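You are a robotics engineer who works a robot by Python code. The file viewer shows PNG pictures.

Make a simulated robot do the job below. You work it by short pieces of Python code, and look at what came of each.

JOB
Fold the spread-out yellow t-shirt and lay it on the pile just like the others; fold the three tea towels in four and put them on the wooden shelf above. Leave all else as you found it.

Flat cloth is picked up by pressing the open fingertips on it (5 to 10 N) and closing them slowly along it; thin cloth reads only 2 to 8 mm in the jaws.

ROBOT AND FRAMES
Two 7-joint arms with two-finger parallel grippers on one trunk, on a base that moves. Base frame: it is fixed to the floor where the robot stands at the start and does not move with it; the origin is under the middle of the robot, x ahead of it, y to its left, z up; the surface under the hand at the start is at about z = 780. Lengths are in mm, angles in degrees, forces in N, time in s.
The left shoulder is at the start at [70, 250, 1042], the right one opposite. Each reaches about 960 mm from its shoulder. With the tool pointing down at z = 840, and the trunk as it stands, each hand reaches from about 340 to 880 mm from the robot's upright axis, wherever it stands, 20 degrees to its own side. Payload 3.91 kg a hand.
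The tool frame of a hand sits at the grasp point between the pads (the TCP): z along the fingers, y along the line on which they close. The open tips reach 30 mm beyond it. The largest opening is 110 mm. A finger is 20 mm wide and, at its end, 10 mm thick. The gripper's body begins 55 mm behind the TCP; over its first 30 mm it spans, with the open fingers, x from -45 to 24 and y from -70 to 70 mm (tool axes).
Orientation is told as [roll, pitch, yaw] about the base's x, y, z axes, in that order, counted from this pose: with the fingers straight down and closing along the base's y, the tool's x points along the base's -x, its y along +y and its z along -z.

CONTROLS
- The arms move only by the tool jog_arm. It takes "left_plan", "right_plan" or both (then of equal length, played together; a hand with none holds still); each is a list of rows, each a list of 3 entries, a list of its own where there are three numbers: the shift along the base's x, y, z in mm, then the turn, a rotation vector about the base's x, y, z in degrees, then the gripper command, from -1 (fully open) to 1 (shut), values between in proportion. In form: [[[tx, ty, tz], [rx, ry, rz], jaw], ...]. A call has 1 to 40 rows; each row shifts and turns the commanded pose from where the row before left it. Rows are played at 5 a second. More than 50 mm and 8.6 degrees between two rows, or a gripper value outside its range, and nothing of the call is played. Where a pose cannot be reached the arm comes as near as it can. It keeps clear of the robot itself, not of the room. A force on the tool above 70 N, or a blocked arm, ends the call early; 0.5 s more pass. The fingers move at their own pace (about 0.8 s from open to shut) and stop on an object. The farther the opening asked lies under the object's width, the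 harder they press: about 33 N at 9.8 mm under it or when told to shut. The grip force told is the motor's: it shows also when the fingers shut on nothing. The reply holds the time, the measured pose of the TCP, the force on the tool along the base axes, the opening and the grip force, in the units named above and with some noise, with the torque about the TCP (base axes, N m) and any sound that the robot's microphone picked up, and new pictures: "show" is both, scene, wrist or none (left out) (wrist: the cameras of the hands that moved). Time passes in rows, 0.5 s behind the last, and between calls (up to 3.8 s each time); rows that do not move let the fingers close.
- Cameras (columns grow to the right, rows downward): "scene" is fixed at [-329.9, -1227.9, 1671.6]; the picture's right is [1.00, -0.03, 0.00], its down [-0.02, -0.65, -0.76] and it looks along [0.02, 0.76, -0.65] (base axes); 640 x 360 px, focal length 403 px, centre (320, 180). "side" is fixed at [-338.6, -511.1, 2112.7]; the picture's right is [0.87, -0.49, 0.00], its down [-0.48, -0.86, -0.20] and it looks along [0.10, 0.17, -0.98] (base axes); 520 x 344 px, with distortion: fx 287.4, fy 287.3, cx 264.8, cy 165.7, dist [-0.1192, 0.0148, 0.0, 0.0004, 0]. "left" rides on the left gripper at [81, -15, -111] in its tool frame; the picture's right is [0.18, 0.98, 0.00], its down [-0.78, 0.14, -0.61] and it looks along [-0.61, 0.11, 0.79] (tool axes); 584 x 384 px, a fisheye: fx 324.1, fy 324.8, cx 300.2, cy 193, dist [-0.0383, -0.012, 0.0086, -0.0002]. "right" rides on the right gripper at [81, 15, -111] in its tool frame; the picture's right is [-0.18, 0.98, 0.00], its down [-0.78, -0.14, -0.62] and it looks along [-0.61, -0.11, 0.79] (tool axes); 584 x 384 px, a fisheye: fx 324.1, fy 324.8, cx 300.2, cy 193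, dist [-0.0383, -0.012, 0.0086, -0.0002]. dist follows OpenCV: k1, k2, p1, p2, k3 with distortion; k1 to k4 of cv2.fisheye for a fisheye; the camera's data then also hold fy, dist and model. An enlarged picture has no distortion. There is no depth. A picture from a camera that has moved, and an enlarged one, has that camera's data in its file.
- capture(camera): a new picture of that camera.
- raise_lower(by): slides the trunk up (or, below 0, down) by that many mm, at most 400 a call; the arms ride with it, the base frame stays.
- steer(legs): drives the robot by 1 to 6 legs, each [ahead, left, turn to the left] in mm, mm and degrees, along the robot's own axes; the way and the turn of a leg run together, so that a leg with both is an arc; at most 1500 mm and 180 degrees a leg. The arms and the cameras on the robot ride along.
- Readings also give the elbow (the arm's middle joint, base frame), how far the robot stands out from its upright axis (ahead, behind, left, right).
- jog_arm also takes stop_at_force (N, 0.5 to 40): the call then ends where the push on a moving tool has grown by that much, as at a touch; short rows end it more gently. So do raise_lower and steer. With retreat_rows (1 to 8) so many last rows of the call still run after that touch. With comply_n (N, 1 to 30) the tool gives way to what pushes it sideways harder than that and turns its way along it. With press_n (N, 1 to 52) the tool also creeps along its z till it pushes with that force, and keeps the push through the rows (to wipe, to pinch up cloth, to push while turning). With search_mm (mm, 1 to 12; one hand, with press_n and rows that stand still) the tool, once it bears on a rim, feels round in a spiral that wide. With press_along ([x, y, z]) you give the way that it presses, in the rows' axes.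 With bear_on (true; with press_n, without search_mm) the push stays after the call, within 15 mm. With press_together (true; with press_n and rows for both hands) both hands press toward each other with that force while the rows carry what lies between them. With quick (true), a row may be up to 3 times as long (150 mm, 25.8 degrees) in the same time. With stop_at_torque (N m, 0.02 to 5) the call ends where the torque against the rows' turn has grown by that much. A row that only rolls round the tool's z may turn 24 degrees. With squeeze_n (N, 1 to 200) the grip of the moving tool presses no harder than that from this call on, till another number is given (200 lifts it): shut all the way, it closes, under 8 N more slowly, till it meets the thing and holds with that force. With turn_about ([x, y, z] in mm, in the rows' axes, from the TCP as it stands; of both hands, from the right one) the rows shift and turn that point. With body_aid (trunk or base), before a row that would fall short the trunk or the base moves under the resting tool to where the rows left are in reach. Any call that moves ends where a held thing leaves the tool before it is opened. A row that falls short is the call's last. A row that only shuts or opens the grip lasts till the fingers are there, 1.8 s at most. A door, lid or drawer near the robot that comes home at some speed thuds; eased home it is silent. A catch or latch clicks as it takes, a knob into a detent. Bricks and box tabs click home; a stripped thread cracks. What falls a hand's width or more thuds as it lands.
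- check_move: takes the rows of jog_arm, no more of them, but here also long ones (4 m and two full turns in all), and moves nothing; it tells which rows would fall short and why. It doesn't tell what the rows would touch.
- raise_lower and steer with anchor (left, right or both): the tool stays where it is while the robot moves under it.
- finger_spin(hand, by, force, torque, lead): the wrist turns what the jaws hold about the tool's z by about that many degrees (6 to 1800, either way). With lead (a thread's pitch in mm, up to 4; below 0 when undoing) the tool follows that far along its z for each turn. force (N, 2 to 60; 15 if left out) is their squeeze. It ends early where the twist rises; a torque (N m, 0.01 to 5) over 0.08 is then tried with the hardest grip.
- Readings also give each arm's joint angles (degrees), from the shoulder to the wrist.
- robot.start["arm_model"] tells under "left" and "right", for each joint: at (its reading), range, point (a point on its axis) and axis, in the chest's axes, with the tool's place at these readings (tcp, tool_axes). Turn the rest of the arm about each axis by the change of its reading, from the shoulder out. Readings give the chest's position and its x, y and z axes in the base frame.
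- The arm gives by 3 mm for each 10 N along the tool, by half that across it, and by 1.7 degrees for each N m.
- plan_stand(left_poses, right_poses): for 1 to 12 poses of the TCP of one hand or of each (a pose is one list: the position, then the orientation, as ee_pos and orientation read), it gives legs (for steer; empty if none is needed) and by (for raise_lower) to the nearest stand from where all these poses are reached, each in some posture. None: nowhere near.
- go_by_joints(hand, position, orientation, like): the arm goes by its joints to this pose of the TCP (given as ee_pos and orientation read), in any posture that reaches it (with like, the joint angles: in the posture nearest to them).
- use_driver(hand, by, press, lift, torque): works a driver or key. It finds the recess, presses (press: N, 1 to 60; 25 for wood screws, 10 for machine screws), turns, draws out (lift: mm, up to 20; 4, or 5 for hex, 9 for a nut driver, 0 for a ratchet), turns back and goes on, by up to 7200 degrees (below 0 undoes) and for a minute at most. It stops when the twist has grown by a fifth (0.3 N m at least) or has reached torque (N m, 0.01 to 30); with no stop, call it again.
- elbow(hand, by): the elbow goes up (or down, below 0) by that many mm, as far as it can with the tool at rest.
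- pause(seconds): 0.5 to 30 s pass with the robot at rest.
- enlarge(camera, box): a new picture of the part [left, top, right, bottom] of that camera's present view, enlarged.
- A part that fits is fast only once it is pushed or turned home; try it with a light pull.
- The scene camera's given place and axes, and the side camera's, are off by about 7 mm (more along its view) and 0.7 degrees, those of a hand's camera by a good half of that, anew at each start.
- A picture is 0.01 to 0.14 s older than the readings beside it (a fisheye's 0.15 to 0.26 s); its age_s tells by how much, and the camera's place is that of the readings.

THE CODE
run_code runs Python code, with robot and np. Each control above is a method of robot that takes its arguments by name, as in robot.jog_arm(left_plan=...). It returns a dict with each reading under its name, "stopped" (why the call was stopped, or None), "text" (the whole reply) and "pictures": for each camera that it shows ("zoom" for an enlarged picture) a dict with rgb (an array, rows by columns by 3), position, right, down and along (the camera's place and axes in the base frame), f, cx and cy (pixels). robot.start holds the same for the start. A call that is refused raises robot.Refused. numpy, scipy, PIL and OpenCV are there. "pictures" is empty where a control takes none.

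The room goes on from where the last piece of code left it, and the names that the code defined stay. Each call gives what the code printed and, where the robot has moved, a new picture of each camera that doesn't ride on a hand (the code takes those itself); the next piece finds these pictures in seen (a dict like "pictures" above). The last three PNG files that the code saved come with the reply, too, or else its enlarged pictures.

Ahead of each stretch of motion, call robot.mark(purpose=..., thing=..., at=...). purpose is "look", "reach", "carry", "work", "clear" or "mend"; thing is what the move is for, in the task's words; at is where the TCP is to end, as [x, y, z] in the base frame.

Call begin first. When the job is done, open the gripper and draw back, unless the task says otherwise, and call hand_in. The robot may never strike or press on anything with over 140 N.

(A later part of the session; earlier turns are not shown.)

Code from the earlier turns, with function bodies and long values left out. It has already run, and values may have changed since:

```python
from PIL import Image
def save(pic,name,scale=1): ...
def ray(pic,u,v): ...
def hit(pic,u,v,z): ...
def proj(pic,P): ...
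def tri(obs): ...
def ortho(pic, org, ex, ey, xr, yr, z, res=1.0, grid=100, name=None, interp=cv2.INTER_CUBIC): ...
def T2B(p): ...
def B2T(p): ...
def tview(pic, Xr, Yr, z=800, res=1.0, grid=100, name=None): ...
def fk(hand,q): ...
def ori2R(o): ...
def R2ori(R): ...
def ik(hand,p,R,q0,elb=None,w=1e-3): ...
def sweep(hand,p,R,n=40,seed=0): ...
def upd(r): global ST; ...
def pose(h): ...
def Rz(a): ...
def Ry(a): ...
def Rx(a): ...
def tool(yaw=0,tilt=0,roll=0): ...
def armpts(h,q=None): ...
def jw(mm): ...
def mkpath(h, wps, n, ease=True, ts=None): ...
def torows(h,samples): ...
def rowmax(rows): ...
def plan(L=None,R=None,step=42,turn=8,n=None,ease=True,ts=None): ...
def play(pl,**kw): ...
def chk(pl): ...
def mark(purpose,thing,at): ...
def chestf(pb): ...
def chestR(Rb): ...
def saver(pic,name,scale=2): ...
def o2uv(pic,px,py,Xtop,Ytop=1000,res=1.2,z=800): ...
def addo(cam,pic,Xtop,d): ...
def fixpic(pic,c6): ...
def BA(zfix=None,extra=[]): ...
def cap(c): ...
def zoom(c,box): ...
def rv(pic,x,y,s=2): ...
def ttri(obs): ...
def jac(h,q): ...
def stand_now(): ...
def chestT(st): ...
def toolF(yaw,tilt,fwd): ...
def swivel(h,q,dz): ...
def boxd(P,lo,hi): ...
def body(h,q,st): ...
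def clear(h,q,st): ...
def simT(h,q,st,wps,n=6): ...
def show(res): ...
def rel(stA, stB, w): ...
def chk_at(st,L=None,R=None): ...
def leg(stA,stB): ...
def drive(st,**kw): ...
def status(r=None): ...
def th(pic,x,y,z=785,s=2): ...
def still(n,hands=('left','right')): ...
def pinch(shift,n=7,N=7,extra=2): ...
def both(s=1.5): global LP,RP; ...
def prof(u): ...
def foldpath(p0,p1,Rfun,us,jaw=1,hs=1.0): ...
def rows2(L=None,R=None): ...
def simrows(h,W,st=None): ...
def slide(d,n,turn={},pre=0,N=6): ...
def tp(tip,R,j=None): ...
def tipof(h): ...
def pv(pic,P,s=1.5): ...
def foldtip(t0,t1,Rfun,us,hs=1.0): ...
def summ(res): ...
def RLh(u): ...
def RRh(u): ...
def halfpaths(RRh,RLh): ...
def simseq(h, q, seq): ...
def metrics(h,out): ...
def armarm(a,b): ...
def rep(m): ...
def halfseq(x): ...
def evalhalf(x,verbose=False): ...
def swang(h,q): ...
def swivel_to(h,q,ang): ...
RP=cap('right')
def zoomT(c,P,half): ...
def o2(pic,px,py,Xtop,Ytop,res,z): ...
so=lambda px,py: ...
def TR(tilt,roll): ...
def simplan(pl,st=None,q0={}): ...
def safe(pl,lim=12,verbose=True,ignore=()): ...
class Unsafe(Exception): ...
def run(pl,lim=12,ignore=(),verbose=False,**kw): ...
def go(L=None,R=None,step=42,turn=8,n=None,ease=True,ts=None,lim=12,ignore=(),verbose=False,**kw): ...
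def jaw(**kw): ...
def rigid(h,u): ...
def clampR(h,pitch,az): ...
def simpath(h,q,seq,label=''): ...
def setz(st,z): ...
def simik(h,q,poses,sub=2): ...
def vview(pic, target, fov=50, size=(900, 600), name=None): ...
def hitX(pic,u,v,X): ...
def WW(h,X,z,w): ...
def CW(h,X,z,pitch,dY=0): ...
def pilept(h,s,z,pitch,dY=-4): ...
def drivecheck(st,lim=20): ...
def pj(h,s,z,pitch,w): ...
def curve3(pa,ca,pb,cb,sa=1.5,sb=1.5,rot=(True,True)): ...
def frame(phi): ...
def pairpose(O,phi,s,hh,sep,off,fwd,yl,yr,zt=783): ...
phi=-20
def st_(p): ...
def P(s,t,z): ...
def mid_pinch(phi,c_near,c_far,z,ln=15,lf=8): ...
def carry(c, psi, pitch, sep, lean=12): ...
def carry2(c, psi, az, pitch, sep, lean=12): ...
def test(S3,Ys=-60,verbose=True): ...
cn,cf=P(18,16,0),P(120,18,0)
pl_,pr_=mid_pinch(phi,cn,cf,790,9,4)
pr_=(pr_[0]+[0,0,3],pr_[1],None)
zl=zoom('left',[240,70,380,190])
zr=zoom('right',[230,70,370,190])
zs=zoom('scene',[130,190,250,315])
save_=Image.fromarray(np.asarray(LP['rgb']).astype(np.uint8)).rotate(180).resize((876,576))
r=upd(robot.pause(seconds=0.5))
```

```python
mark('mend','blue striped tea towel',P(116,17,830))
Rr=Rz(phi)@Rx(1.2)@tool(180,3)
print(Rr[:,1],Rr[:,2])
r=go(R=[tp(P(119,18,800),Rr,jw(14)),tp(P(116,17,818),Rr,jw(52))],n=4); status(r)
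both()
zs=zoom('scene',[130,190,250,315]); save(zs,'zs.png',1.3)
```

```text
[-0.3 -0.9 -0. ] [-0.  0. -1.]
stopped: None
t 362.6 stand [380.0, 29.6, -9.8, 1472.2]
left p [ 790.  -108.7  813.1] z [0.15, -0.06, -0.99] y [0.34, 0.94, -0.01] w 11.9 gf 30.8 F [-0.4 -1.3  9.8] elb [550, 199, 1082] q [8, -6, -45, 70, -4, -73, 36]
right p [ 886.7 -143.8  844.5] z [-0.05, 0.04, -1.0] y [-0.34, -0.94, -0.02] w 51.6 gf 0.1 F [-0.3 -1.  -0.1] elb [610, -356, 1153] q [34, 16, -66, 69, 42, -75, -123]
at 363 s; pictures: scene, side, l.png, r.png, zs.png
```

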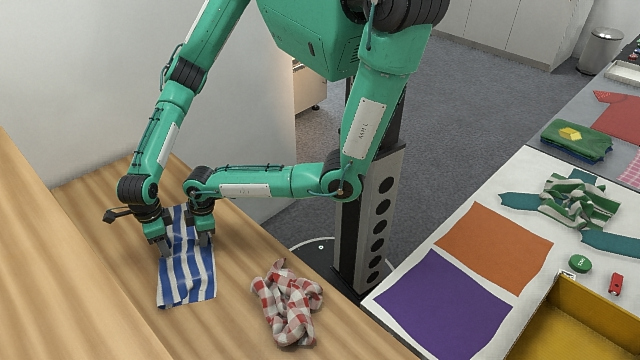

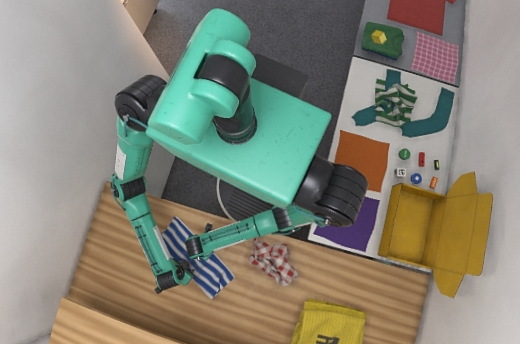

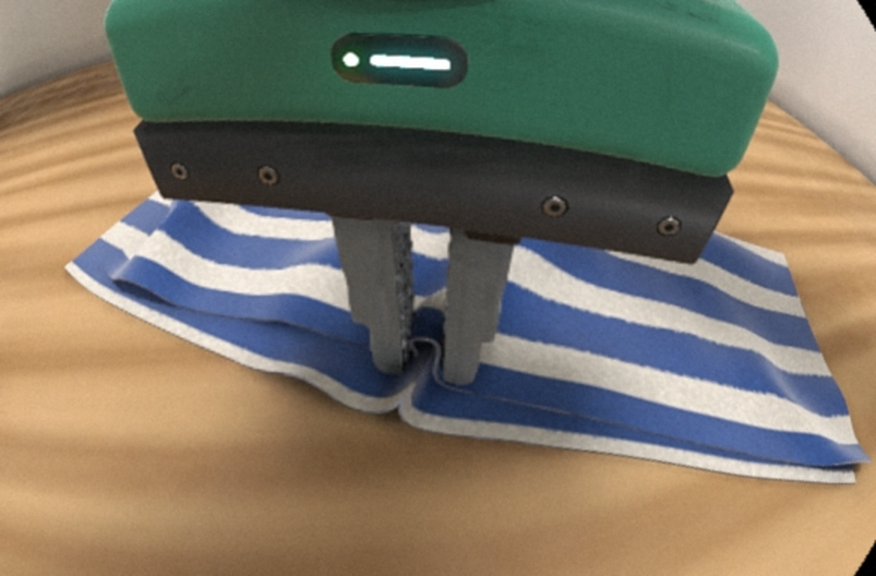

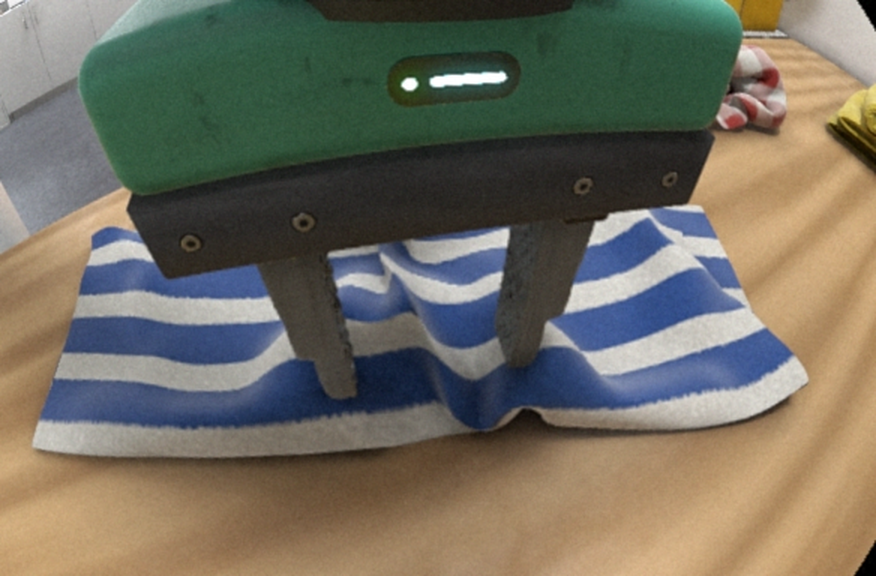

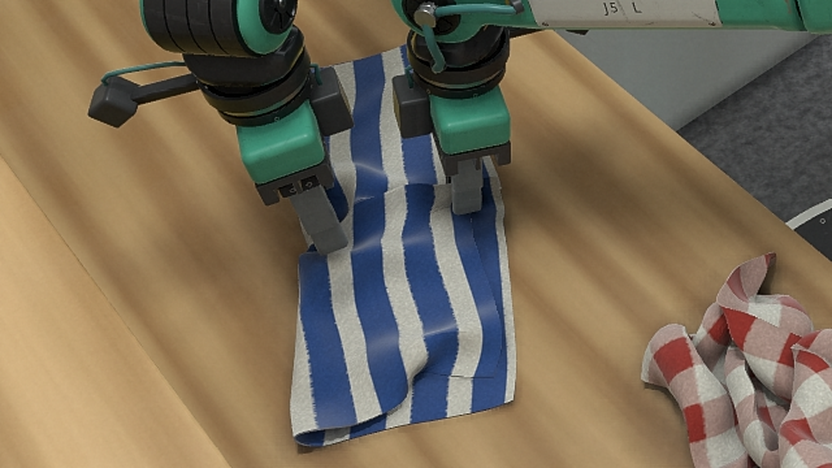

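```python
print('R',[st_(th(RP,x,y,z,1.5)) for x,y,z in[(33,446,787),(808,382,788),(475,430,786),(525,408,800),(570,426,787),(390,447,787),(220,392,787),(370,315,805),(385,245,805)]])
print('L',[st_(th(LP,x,y,z,1.5)) for x,y,z in[(66,266,784),(854,482,784),(786,252,787)]])
print(st_(tipof('left')),st_(tipof('right')))
zr=zoom('right',[180,50,430,230]); saver(zr,'zr.png',1.5)
```

```text
R [array([ 125.9, -172.6]), array([156.2, 201.4]), array([132.7,  31.3]), array([134. ,  48.1]), array([139.6,  67.4]), array([134.5,  -1. ]), array([102.4, -68.3]), array([86.5, -1.3]), array([48.6,  9. ])]
L [array([ 26.6, 196.3]), array([ -24.4, -156.5]), array([ 113.8, -168.6])]
[18.5 14.7] [114.9  15.5]
at 363 s; pictures: zr.png
```

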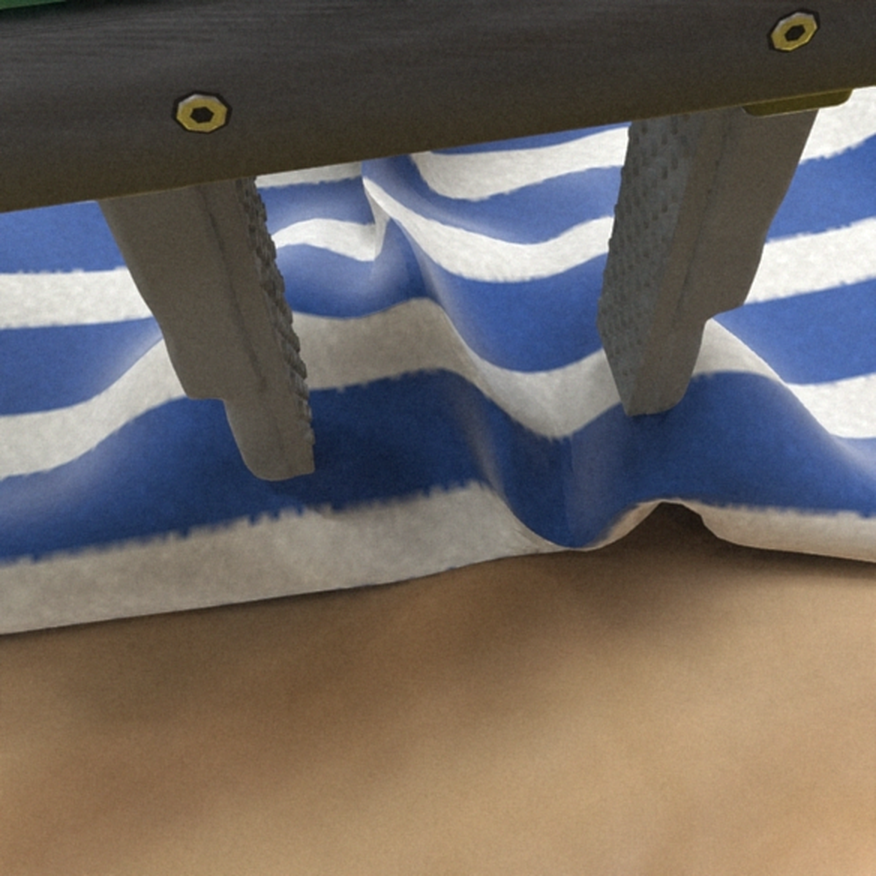

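```python
def bear(h,r):
    F=B2T(np.array(r[[k for k in r if k.startswith(h) and 'force' in k and 'grip' not in k][0]],float)); T=B2T(np.array(r[h+'_ft_torque'],float)*1000); p,R=pose(h)
    Tt=T-np.cross(30*R[:,2],F)   # torque about the fingertip centre
    off=np.array([-Tt[1],Tt[0],0])/F[2]
    return round(float(off@R[:,1]),1),round(float(off@R[:,0]),1),np.round(F,1)
print([k for k in r if k.startswith('right')])
go(R=[tp(P(118,15,803),Rr,jw(62)),tp(P(118,15,792),Rr,jw(62))],n=3)
r=play(still(5,('right',)),press_n=8,press_along=[0,0,-1]); status(r); print(tipof('right'),bear('right',r),bear('left',r))
both()
```

```text
['right_ee_pos', 'right_orientation', 'right_force', 'right_ft_torque', 'right_grip_width', 'right_grasp_force', 'right_joint angles', 'right_elbow', "right joints allow a turn about the tool's z of"]
stopped: None
t 364.8 stand [380.0, 29.6, -9.8, 1472.4]
left p [ 789.9 -108.6  813.1] z [0.15, -0.06, -0.99] y [0.34, 0.94, -0.01] w 11.9 gf 30.4 F [ 0.1 -1.6  9.7] elb [550, 199, 1082] q [8, -6, -45, 70, -4, -73, 36]
right p [ 889.9 -144.9  818.2] z [-0.04, 0.04, -1.0] y [-0.34, -0.94, -0.02] w 61.6 gf 0.2 F [-1.3 -1.6  8. ] elb [611, -343, 1149] q [33, 14, -66, 63, 42, -71, -125]
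[ 888.6 -143.8  788.2] (-12.1, -1.7, array([-1.3, -1.6,  8. ])) (-5.2, 2.2, array([ 0.1, -1.6,  9.7]))
at 365 s; pictures: scene, side, l.png, r.png
```

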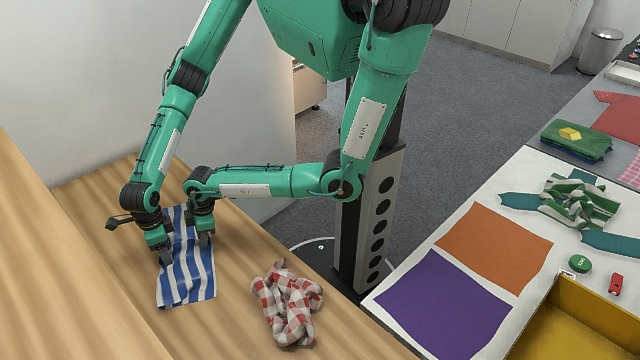

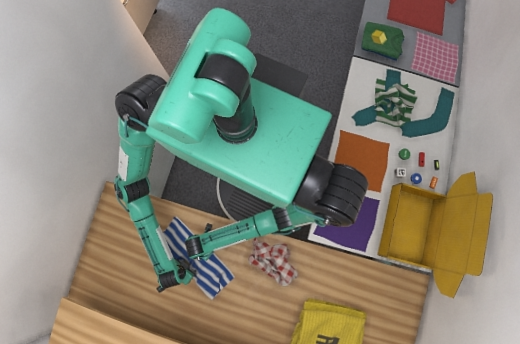

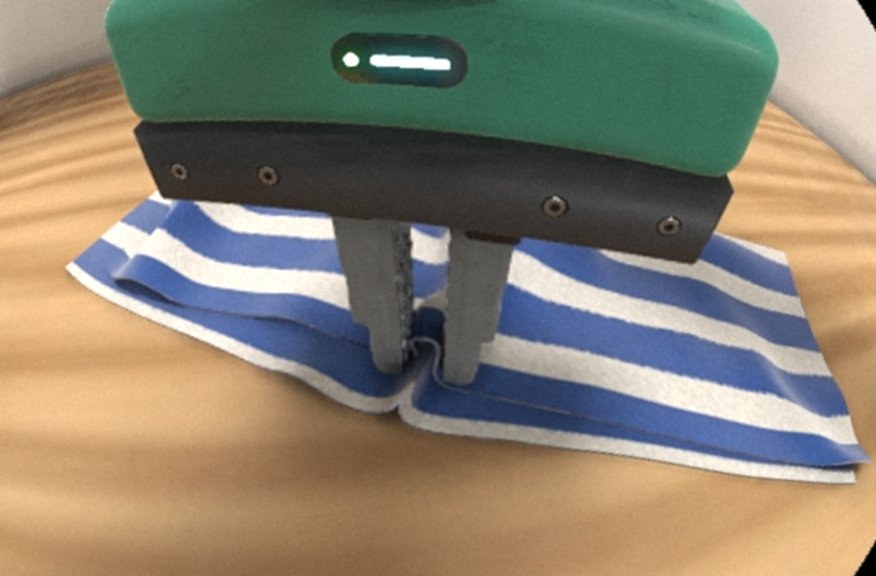

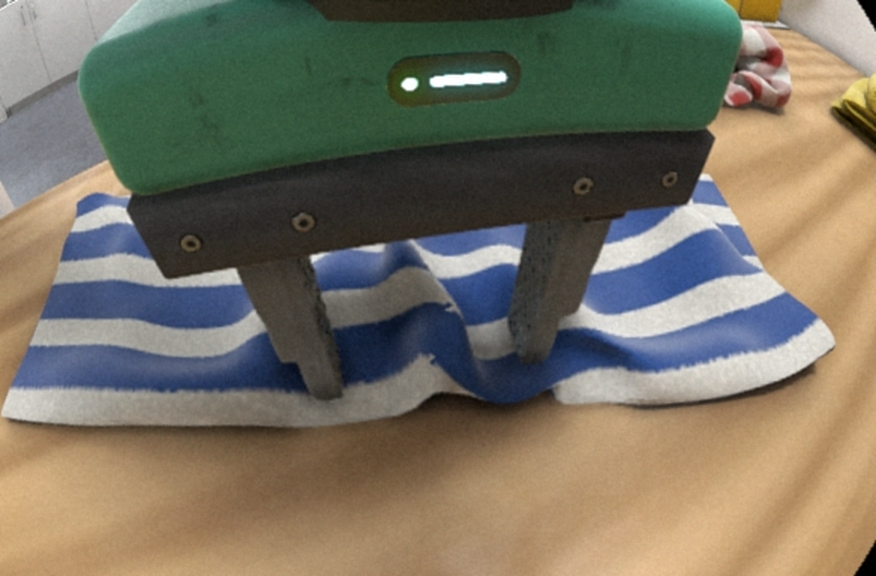

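```python
r=pinch({'right':[0,0,0]},n=5,N=7,extra=1); status(r)
both()
zr=zoom('right',[230,70,370,190]); saver(zr,'zr.png',1.2)
```

```text
stopped: None
t 368.0 stand [380.0, 29.6, -9.8, 1472.4]
left p [ 790.1 -108.6  813.1] z [0.15, -0.06, -0.99] y [0.34, 0.94, -0.01] w 11.9 gf 31.1 F [ 0.3 -2.   9.3] elb [550, 199, 1082] q [8, -6, -45, 70, -4, -73, 36]
right p [ 890.6 -144.9  819.9] z [-0.04, 0.03, -1.0] y [-0.34, -0.94, -0.02] w 3.9 gf 32.9 F [-0.4  0.1  7.1] elb [612, -344, 1149] q [33, 14, -66, 63, 41, -71, -125]
at 368 s; pictures: scene, side, l.png, r.png, zr.png
```

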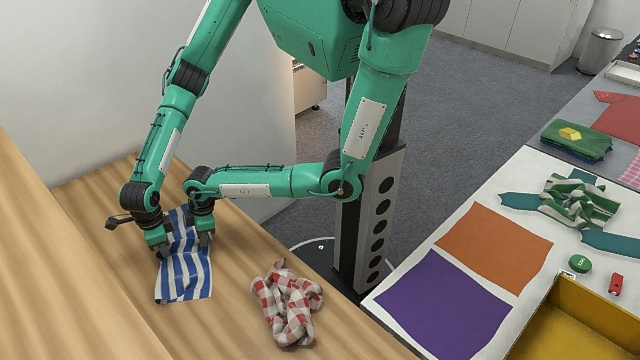

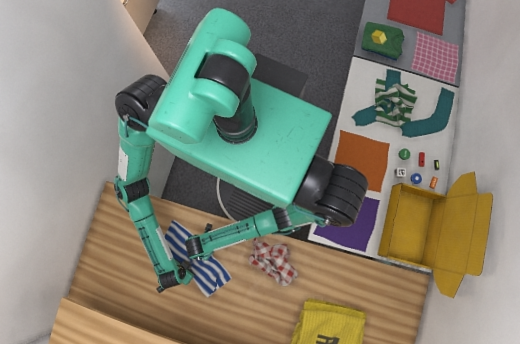

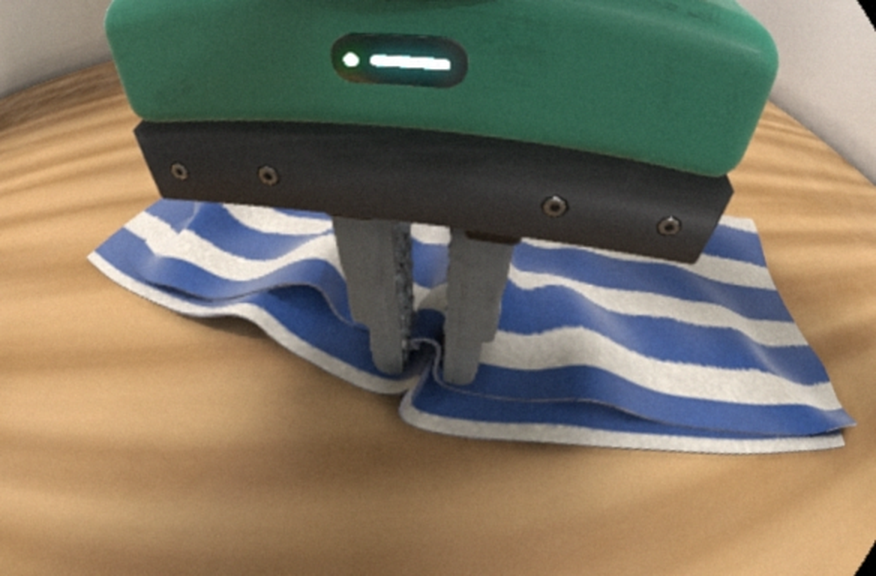

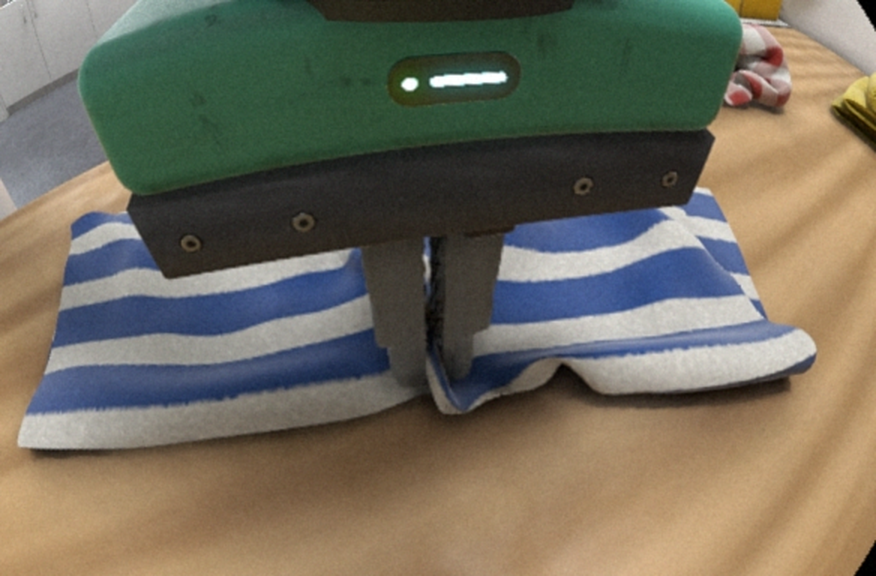

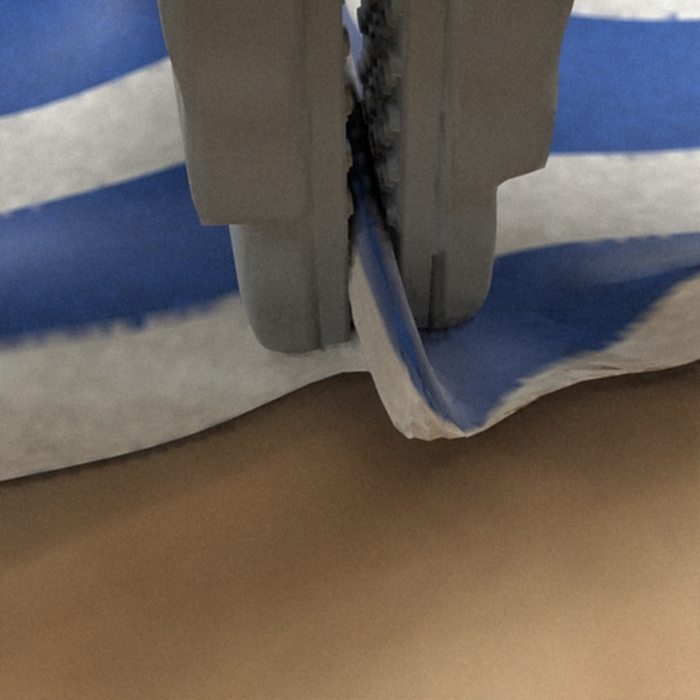

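```python
mark('work','blue striped tea towel',P(18,15,880))
pl_,pr_=mid_pinch(phi,P(18,15,0),P(119,15,0),845,10,6)
r=go(L=[pl_],R=[(pr_[0]+[0,0,4],pr_[1],None)],n=4); status(r)
both()
zs=zoom('scene',[130,190,250,315]); save(zs,'zs.png',1.3)
```

```text
stopped: None
t 369.9 stand [380.0, 29.6, -9.8, 1472.2]
left p [ 788.8 -106.2  869.5] z [0.16, -0.05, -0.99] y [0.34, 0.94, 0.01] w 11.7 gf 29.7 F [ 0.6 -0.7 -0.2] elb [542, 207, 1080] q [6, -5, -45, 82, -5, -82, 35]
right p [ 890.9 -145.7  876.2] z [-0.1, 0.04, -0.99] y [-0.34, -0.94, -0.01] w 3.6 gf 33.1 F [-0.8 -0.2 -0.1] elb [617, -364, 1161] q [35, 17, -64, 72, 45, -81, -123]
at 370 s; pictures: scene, side, l.png, r.png, zs.png
```

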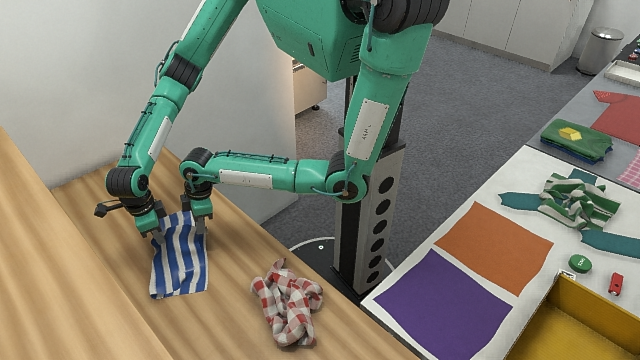

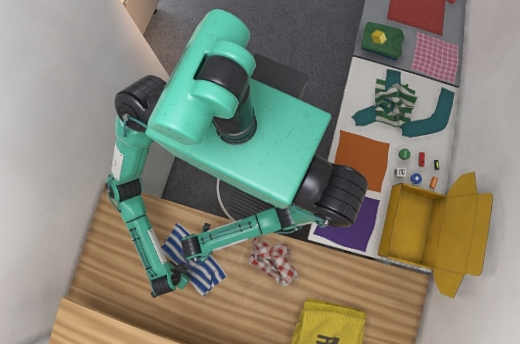

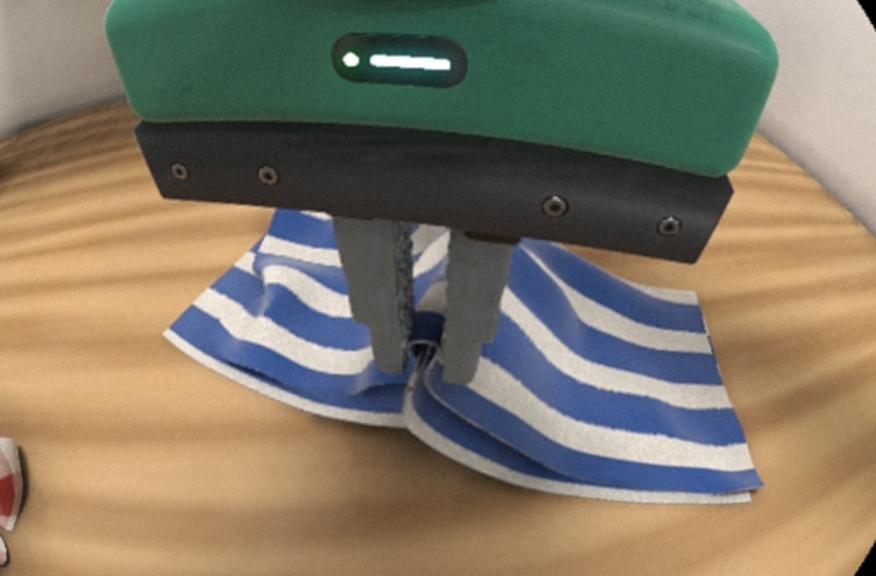

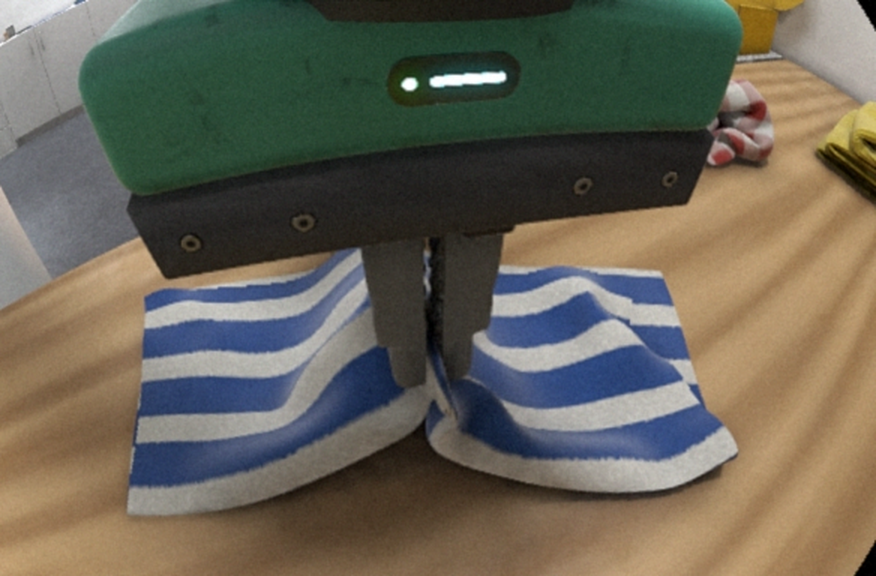

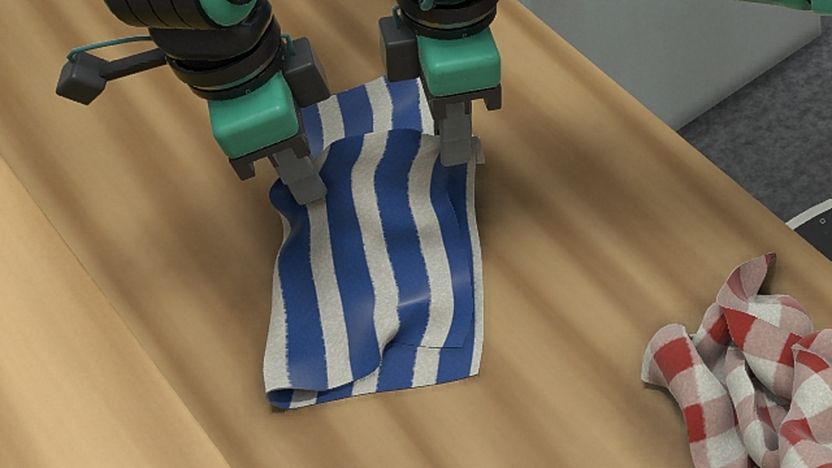

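```python
cm=(P(18,15,0)+P(119,15,0))/2; sep=101
W=[carry2([cm[0],cm[1],915],70,0,3,sep,9),carry2([cm[0]+5,cm[1],985],62,0,12,sep,10),carry2([cm[0]+60,cm[1]+15,1070],25,0,30,sep,12)]
mark('work','blue striped tea towel',W[-1][0][0])
r=go(L=[w[0] for w in W],R=[w[1] for w in W],step=30,turn=6,verbose=True); status(r)
both()
zs=zoom('scene',[100,140,260,315]); save(zs,'zs.png',1.3)
```

```text
left {'err': np.float64(0.3), 'cl': {'chest': 19}, 'jm': [72, 18, 90, 31, 153, 18, 137]} qend [22, 13, -57, 113, -2, -90, 1]
right {'err': np.float64(0.3), 'cl': {}, 'jm': [95, 40, 83, 32, 116, 24, 50]} qend [29, 28, -45, 112, 34, -84, -75]
arm-arm 29
stopped: None
t 373.9 stand [380.0, 29.6, -9.8, 1472.3]
left p [ 866.4  -61.1 1083.3] z [0.56, -0.19, -0.8] y [0.79, 0.43, 0.45] w 11.8 gf 29.9 F [-0.1 -1.6 -0.4] elb [657, 309, 1110] q [22, 12, -57, 113, -3, -90, 1]
right p [ 907.8 -164.1 1107.1] z [0.41, 0.19, -0.89] y [-0.79, -0.42, -0.45] w 3.6 gf 33.2 F [ 0.1  0.9 -0.4] elb [561, -432, 1166] q [29, 28, -45, 112, 34, -84, -75]
at 374 s; pictures: scene, side, l.png, r.png, zs.png
```

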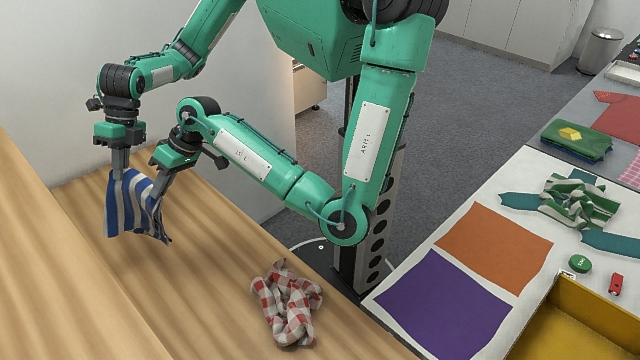

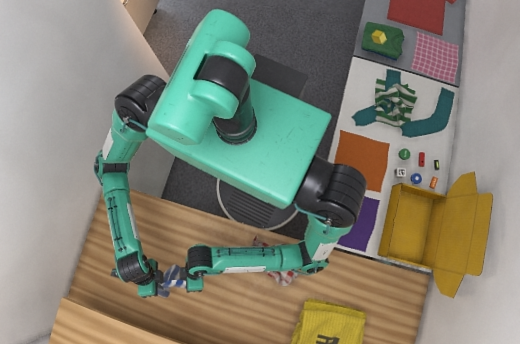

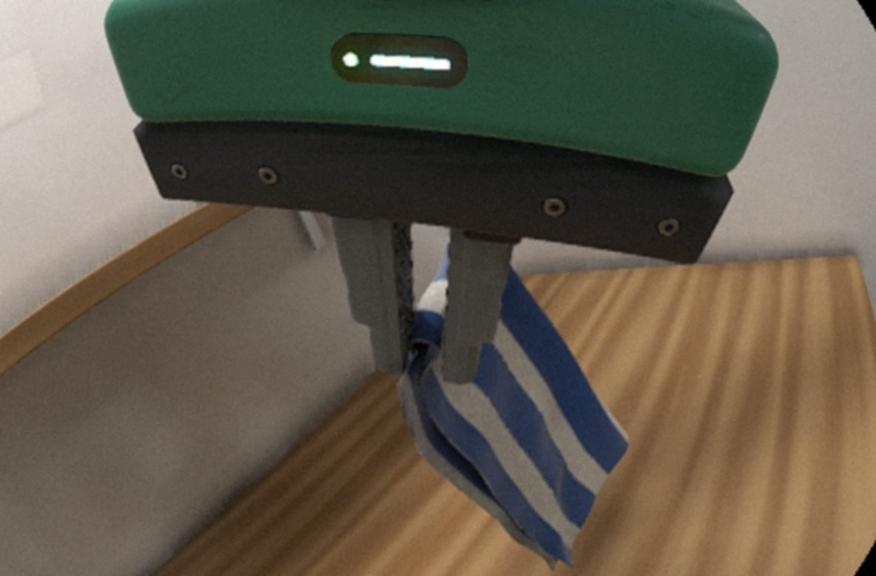

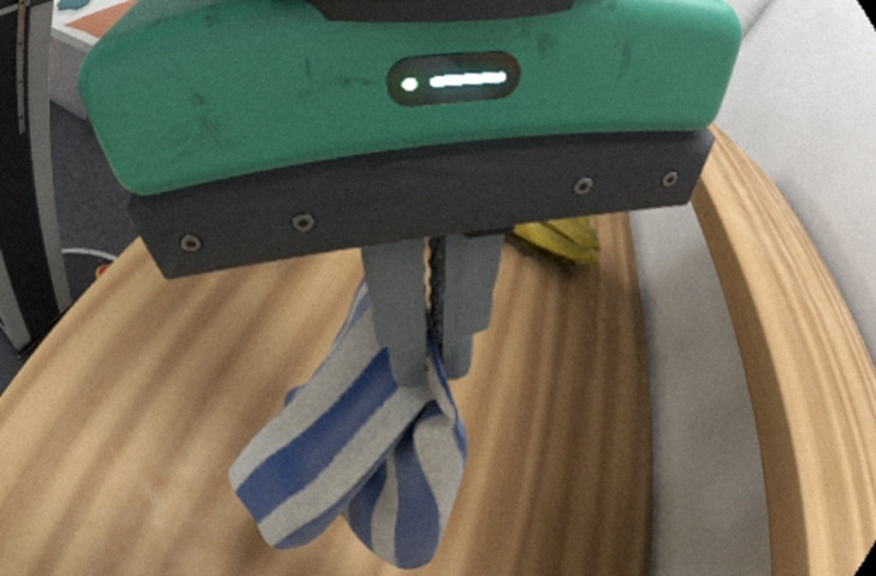

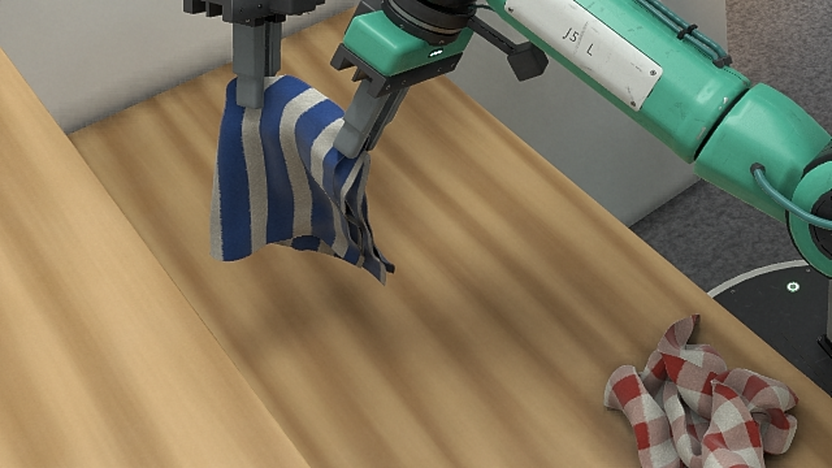

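```python
Ys=-60
W=[carry([965,Ys-25,1200],8,46,sep),carry([1015,Ys,1335],0,58,sep),carry([1110,Ys,1362],0,60,sep),carry([1325,Ys,1345],0,58,sep)]
mark('carry','blue striped tea towel',W[-1][0][0])
pl=plan([w[0] for w in W],[w[1] for w in W],step=34,turn=6)
print(len(pl['left_plan']),safe(pl,12,True))
W2=[carry([1280,Ys,1285],0,56,sep),carry([1205,Ys,1210],0,52,sep),carry([1125,Ys,1156],0,46,sep)]
M=simplan(pl); now=stand_now()
for i,h in enumerate(('left','right')): simpath(h,M[h]['q'],[(now,*w[i][:2]) for w in [W[-1]]+W2],'lay')
```

```text
left {'err': np.float64(0.3), 'cl': {}, 'jm': [88, 34, 89, 21, 143, 13, 121]} qend [69, 11, -46, 60, 21, -58, -51]
right {'err': np.float64(0.2), 'cl': {}, 'jm': [95, 18, 103, 24, 130, 29, 93]} qend [72, -5, -35, 41, 29, -48, -79]
arm-arm 43
24 True
lay left {'err': np.float64(0.3), 'cl': {'shelf': 44}, 'jm': [105, 36, 97, 50, 144, 42, 124]} [44, 20, -50, 94, 14, -73, -35] sw 46
lay right {'err': np.float64(0.3), 'cl': {'shelf': 44}, 'jm': [103, 21, 108, 47, 137, 49, 96]} [41, 9, -39, 86, 21, -66, -64] sw 31
at 374 s; pictures: scene, side
```

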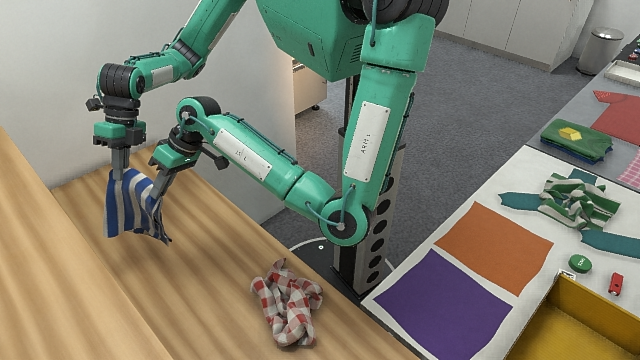

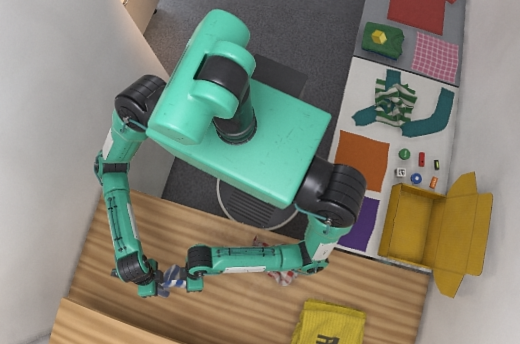

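```python
W=[carry([955,Ys-25,1200],8,46,sep),carry([1000,Ys,1335],0,58,sep),carry([1100,Ys,1365],0,60,sep),carry([1312,Ys,1348],0,58,sep)]
mark('carry','blue striped tea towel',W[-1][0][0])
r=go(L=[w[0] for w in W],R=[w[1] for w in W],step=34,turn=6,verbose=True); status(r)
both()
zs=zoomT('scene',[1310,Ys,1240],70) if False else None
S=cap('scene'); print(proj(S,T2B([1310,Ys,1240])),proj(cap('side'),T2B([1200,Ys,1135])))
```

```text
left {'err': np.float64(0.2), 'cl': {}, 'jm': [88, 35, 89, 19, 144, 12, 123]} qend [68, 12, -46, 64, 20, -61, -49]
right {'err': np.float64(0.3), 'cl': {}, 'jm': [95, 20, 103, 22, 130, 28, 95]} qend [70, -3, -35, 47, 28, -51, -77]
arm-arm 43
stopped: None
t 379.5 stand [380.0, 29.6, -9.8, 1472.5]
left p [1287.6   -1.7 1363.1] z [0.83, -0.21, -0.52] y [0.53, 0.0, 0.85] w 11.7 gf 30.2 F [-1.  -2.2 -1. ] elb [869, 276, 1337] q [68, 12, -46, 65, 20, -61, -49]
right p [1287.7 -115.1 1363.4] z [0.83, 0.21, -0.52] y [-0.53, -0.0, -0.85] w 3.6 gf 33.0 F [ 0.7  2.2 -0.8] elb [788, -262, 1352] q [70, -2, -35, 48, 28, -52, -76]
[[-162.2  252.7]] [[160.  379.9]]
at 380 s; pictures: scene, side, l.png, r.png
```

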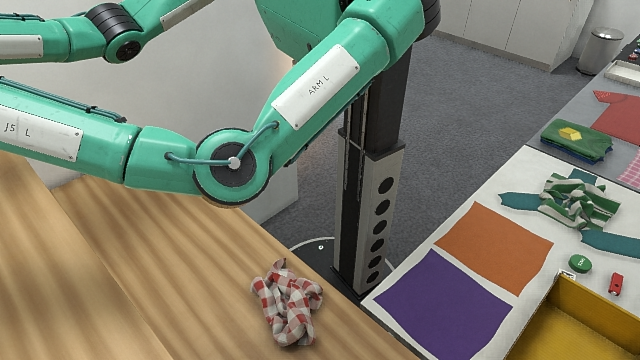

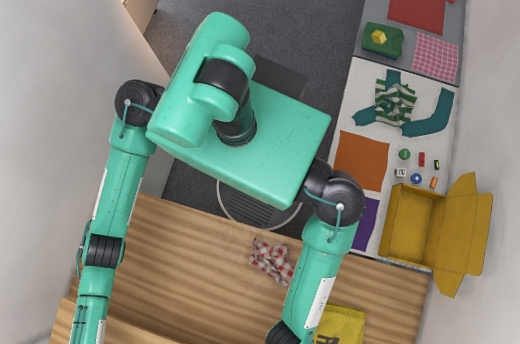

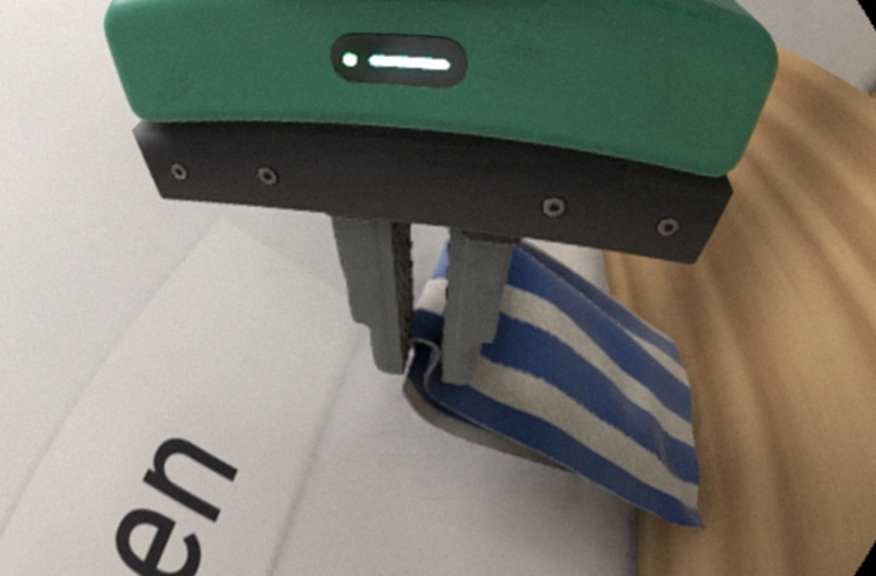

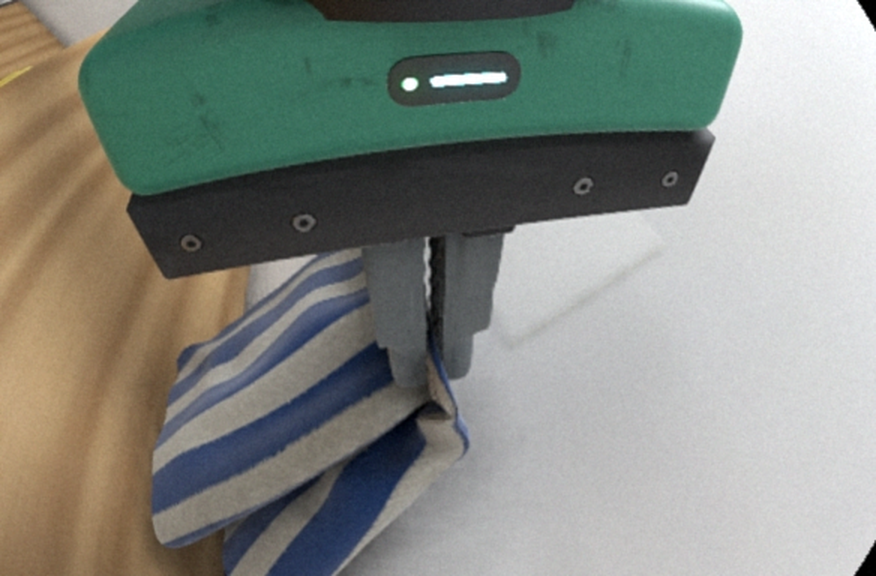

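```python
print(ttri([rv(LP,703,527,1.5),rv(RP,180,349,1.5)]), ttri([rv(LP,683,356,1.5),rv(RP,158,541,1.5)]))
print('shelf back edge',[B2T(hitX(*rv(LP,x,y,1.5),1385)) if False else hitX(*rv(LP,x,y,1.5),1385) for x,y in[(604,255),(638,560)]],[hitX(*rv(RP,x,y,1.5),1385) for x,y in[(247,270),(222,560)]])
print([th(LP,x,y,1135,1.5) for x,y in[(604,255),(638,560)]],[th(RP,x,y,1135,1.5) for x,y in[(247,270),(222,560)]])
```

```text
(array([1311. ,    8.1, 1168.2]), array([2.3, 2.3])) (array([1317.5, -125.8, 1154.8]), array([4., 4.]))
shelf back edge [array([1385. , -343.3, 1127.3]), array([1385. ,   -3.1, 1126.4])] [array([1385. ,  214.1, 1118.7]), array([1385. , -112.2, 1128.6])]
[array([1379.9, -330.8, 1135. ]), array([1379.3,    0.1, 1135. ])] [array([1374.5,  189.3, 1135. ]), array([1380.7, -114.7, 1135. ])]
at 380 s; pictures: none, as the robot has not moved
```

```python
W=[carry([1303,Ys,1318],0,58,sep),carry([1255,Ys,1278],0,57,sep),carry([1185,Ys,1215],0,53,sep),carry([1128,Ys,1166],0,48,sep)]
mark('carry','blue striped tea towel',W[-1][0][0])
r=go(L=[w[0] for w in W],R=[w[1] for w in W],step=24,turn=6,verbose=True,ignore=('shelf',)); status(r)
both()
```

```text
left {'err': np.float64(0.2), 'cl': {}, 'jm': [103, 36, 97, 48, 144, 42, 123]} qend [44, 20, -50, 96, 12, -73, -34]
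right {'err': np.float64(0.2), 'cl': {}, 'jm': [101, 21, 108, 47, 136, 49, 96]} qend [40, 10, -39, 89, 21, -66, -63]
arm-arm 46
stopped: None
t 384.0 stand [380.0, 29.6, -9.8, 1471.5]
left p [1105.5   -4.5 1186.7] z [0.73, -0.21, -0.65] y [0.67, -0.0, 0.74] w 11.7 gf 29.9 F [-0.8 -1.5 -1. ] elb [784, 344, 1208] q [44, 20, -50, 96, 12, -73, -34]
right p [1105.4 -118.1 1185.1] z [0.73, 0.2, -0.65] y [-0.67, 0.0, -0.75] w 3.6 gf 33.2 F [ 0.5  1.4 -0.5] elb [661, -329, 1180] q [40, 10, -38, 88, 20, -66, -63]
at 384 s; pictures: scene, side, l.png, r.png
```

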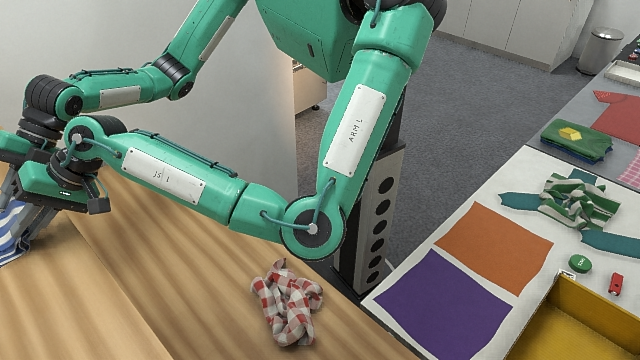

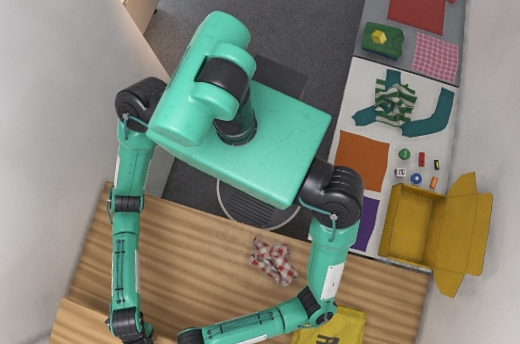

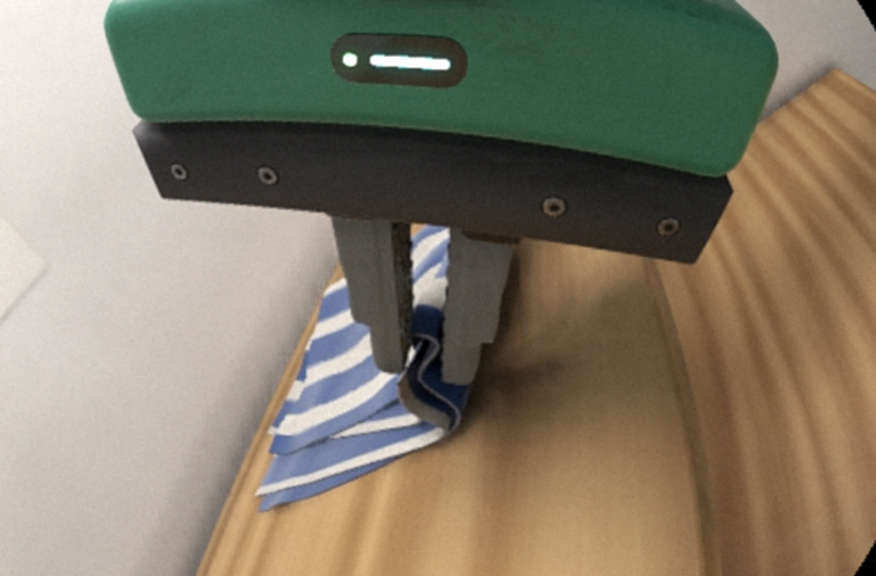

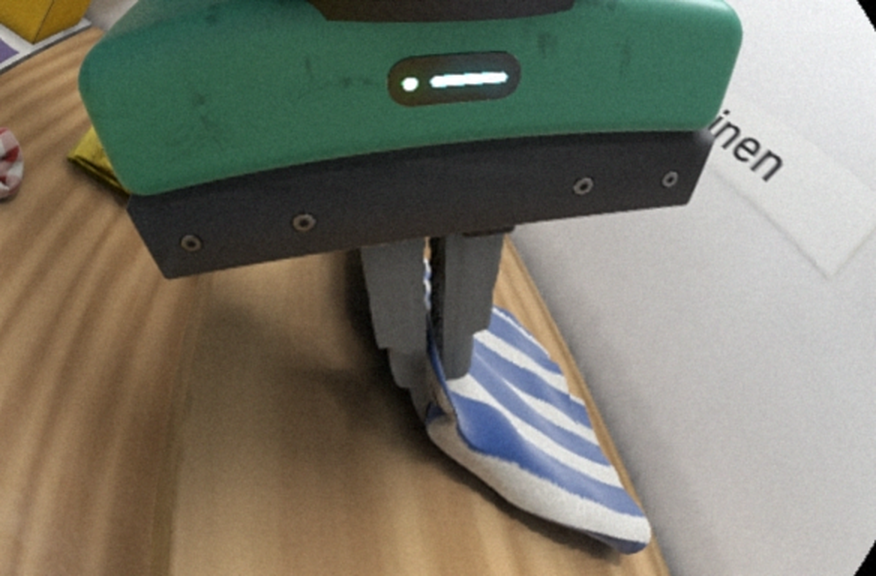

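```python
print('bottom L',th(LP,260,511,1136,1.5),th(LP,256,495,1138,1.5),'top L',th(LP,270,454,1141,1.5),th(LP,272,432,1141,1.5))
print('top R',th(RP,650,540,1143,1.5),th(RP,630,554,1137,1.5))
print('front edge',[th(LP,x,y,1135,1.5) for x,y in[(650,265),(700,480)]],[th(RP,x,y,1135,1.5) for x,y in[(205,280),(172,500)]])
zl=zoom('left',[250,20,450,240]); saver(zl,'zl.png',1.5); zr=zoom('right',[120,0,360,240]); saver(zr,'zr.png',1.5)
zs=zoom('scene',[0,160,120,290]); save(zs,'zs.png',1.3)
```

```text
bottom L [1302.5    7.9 1136. ] [1314.2   -4.6 1138. ] top L [1310.   -34.2 1141. ] [1324.   -56.7 1141. ]
top R [1364.1 -152.6 1143. ] [1329.9 -161.4 1137. ]
front edge [array([1057.2,  -33.3, 1135. ]), array([1057. ,   47.9, 1135. ])] [array([1056.7,  -93.7, 1135. ]), array([1059.2, -172.4, 1135. ])]
at 384 s; pictures: zl.png, zr.png, zs.png
```

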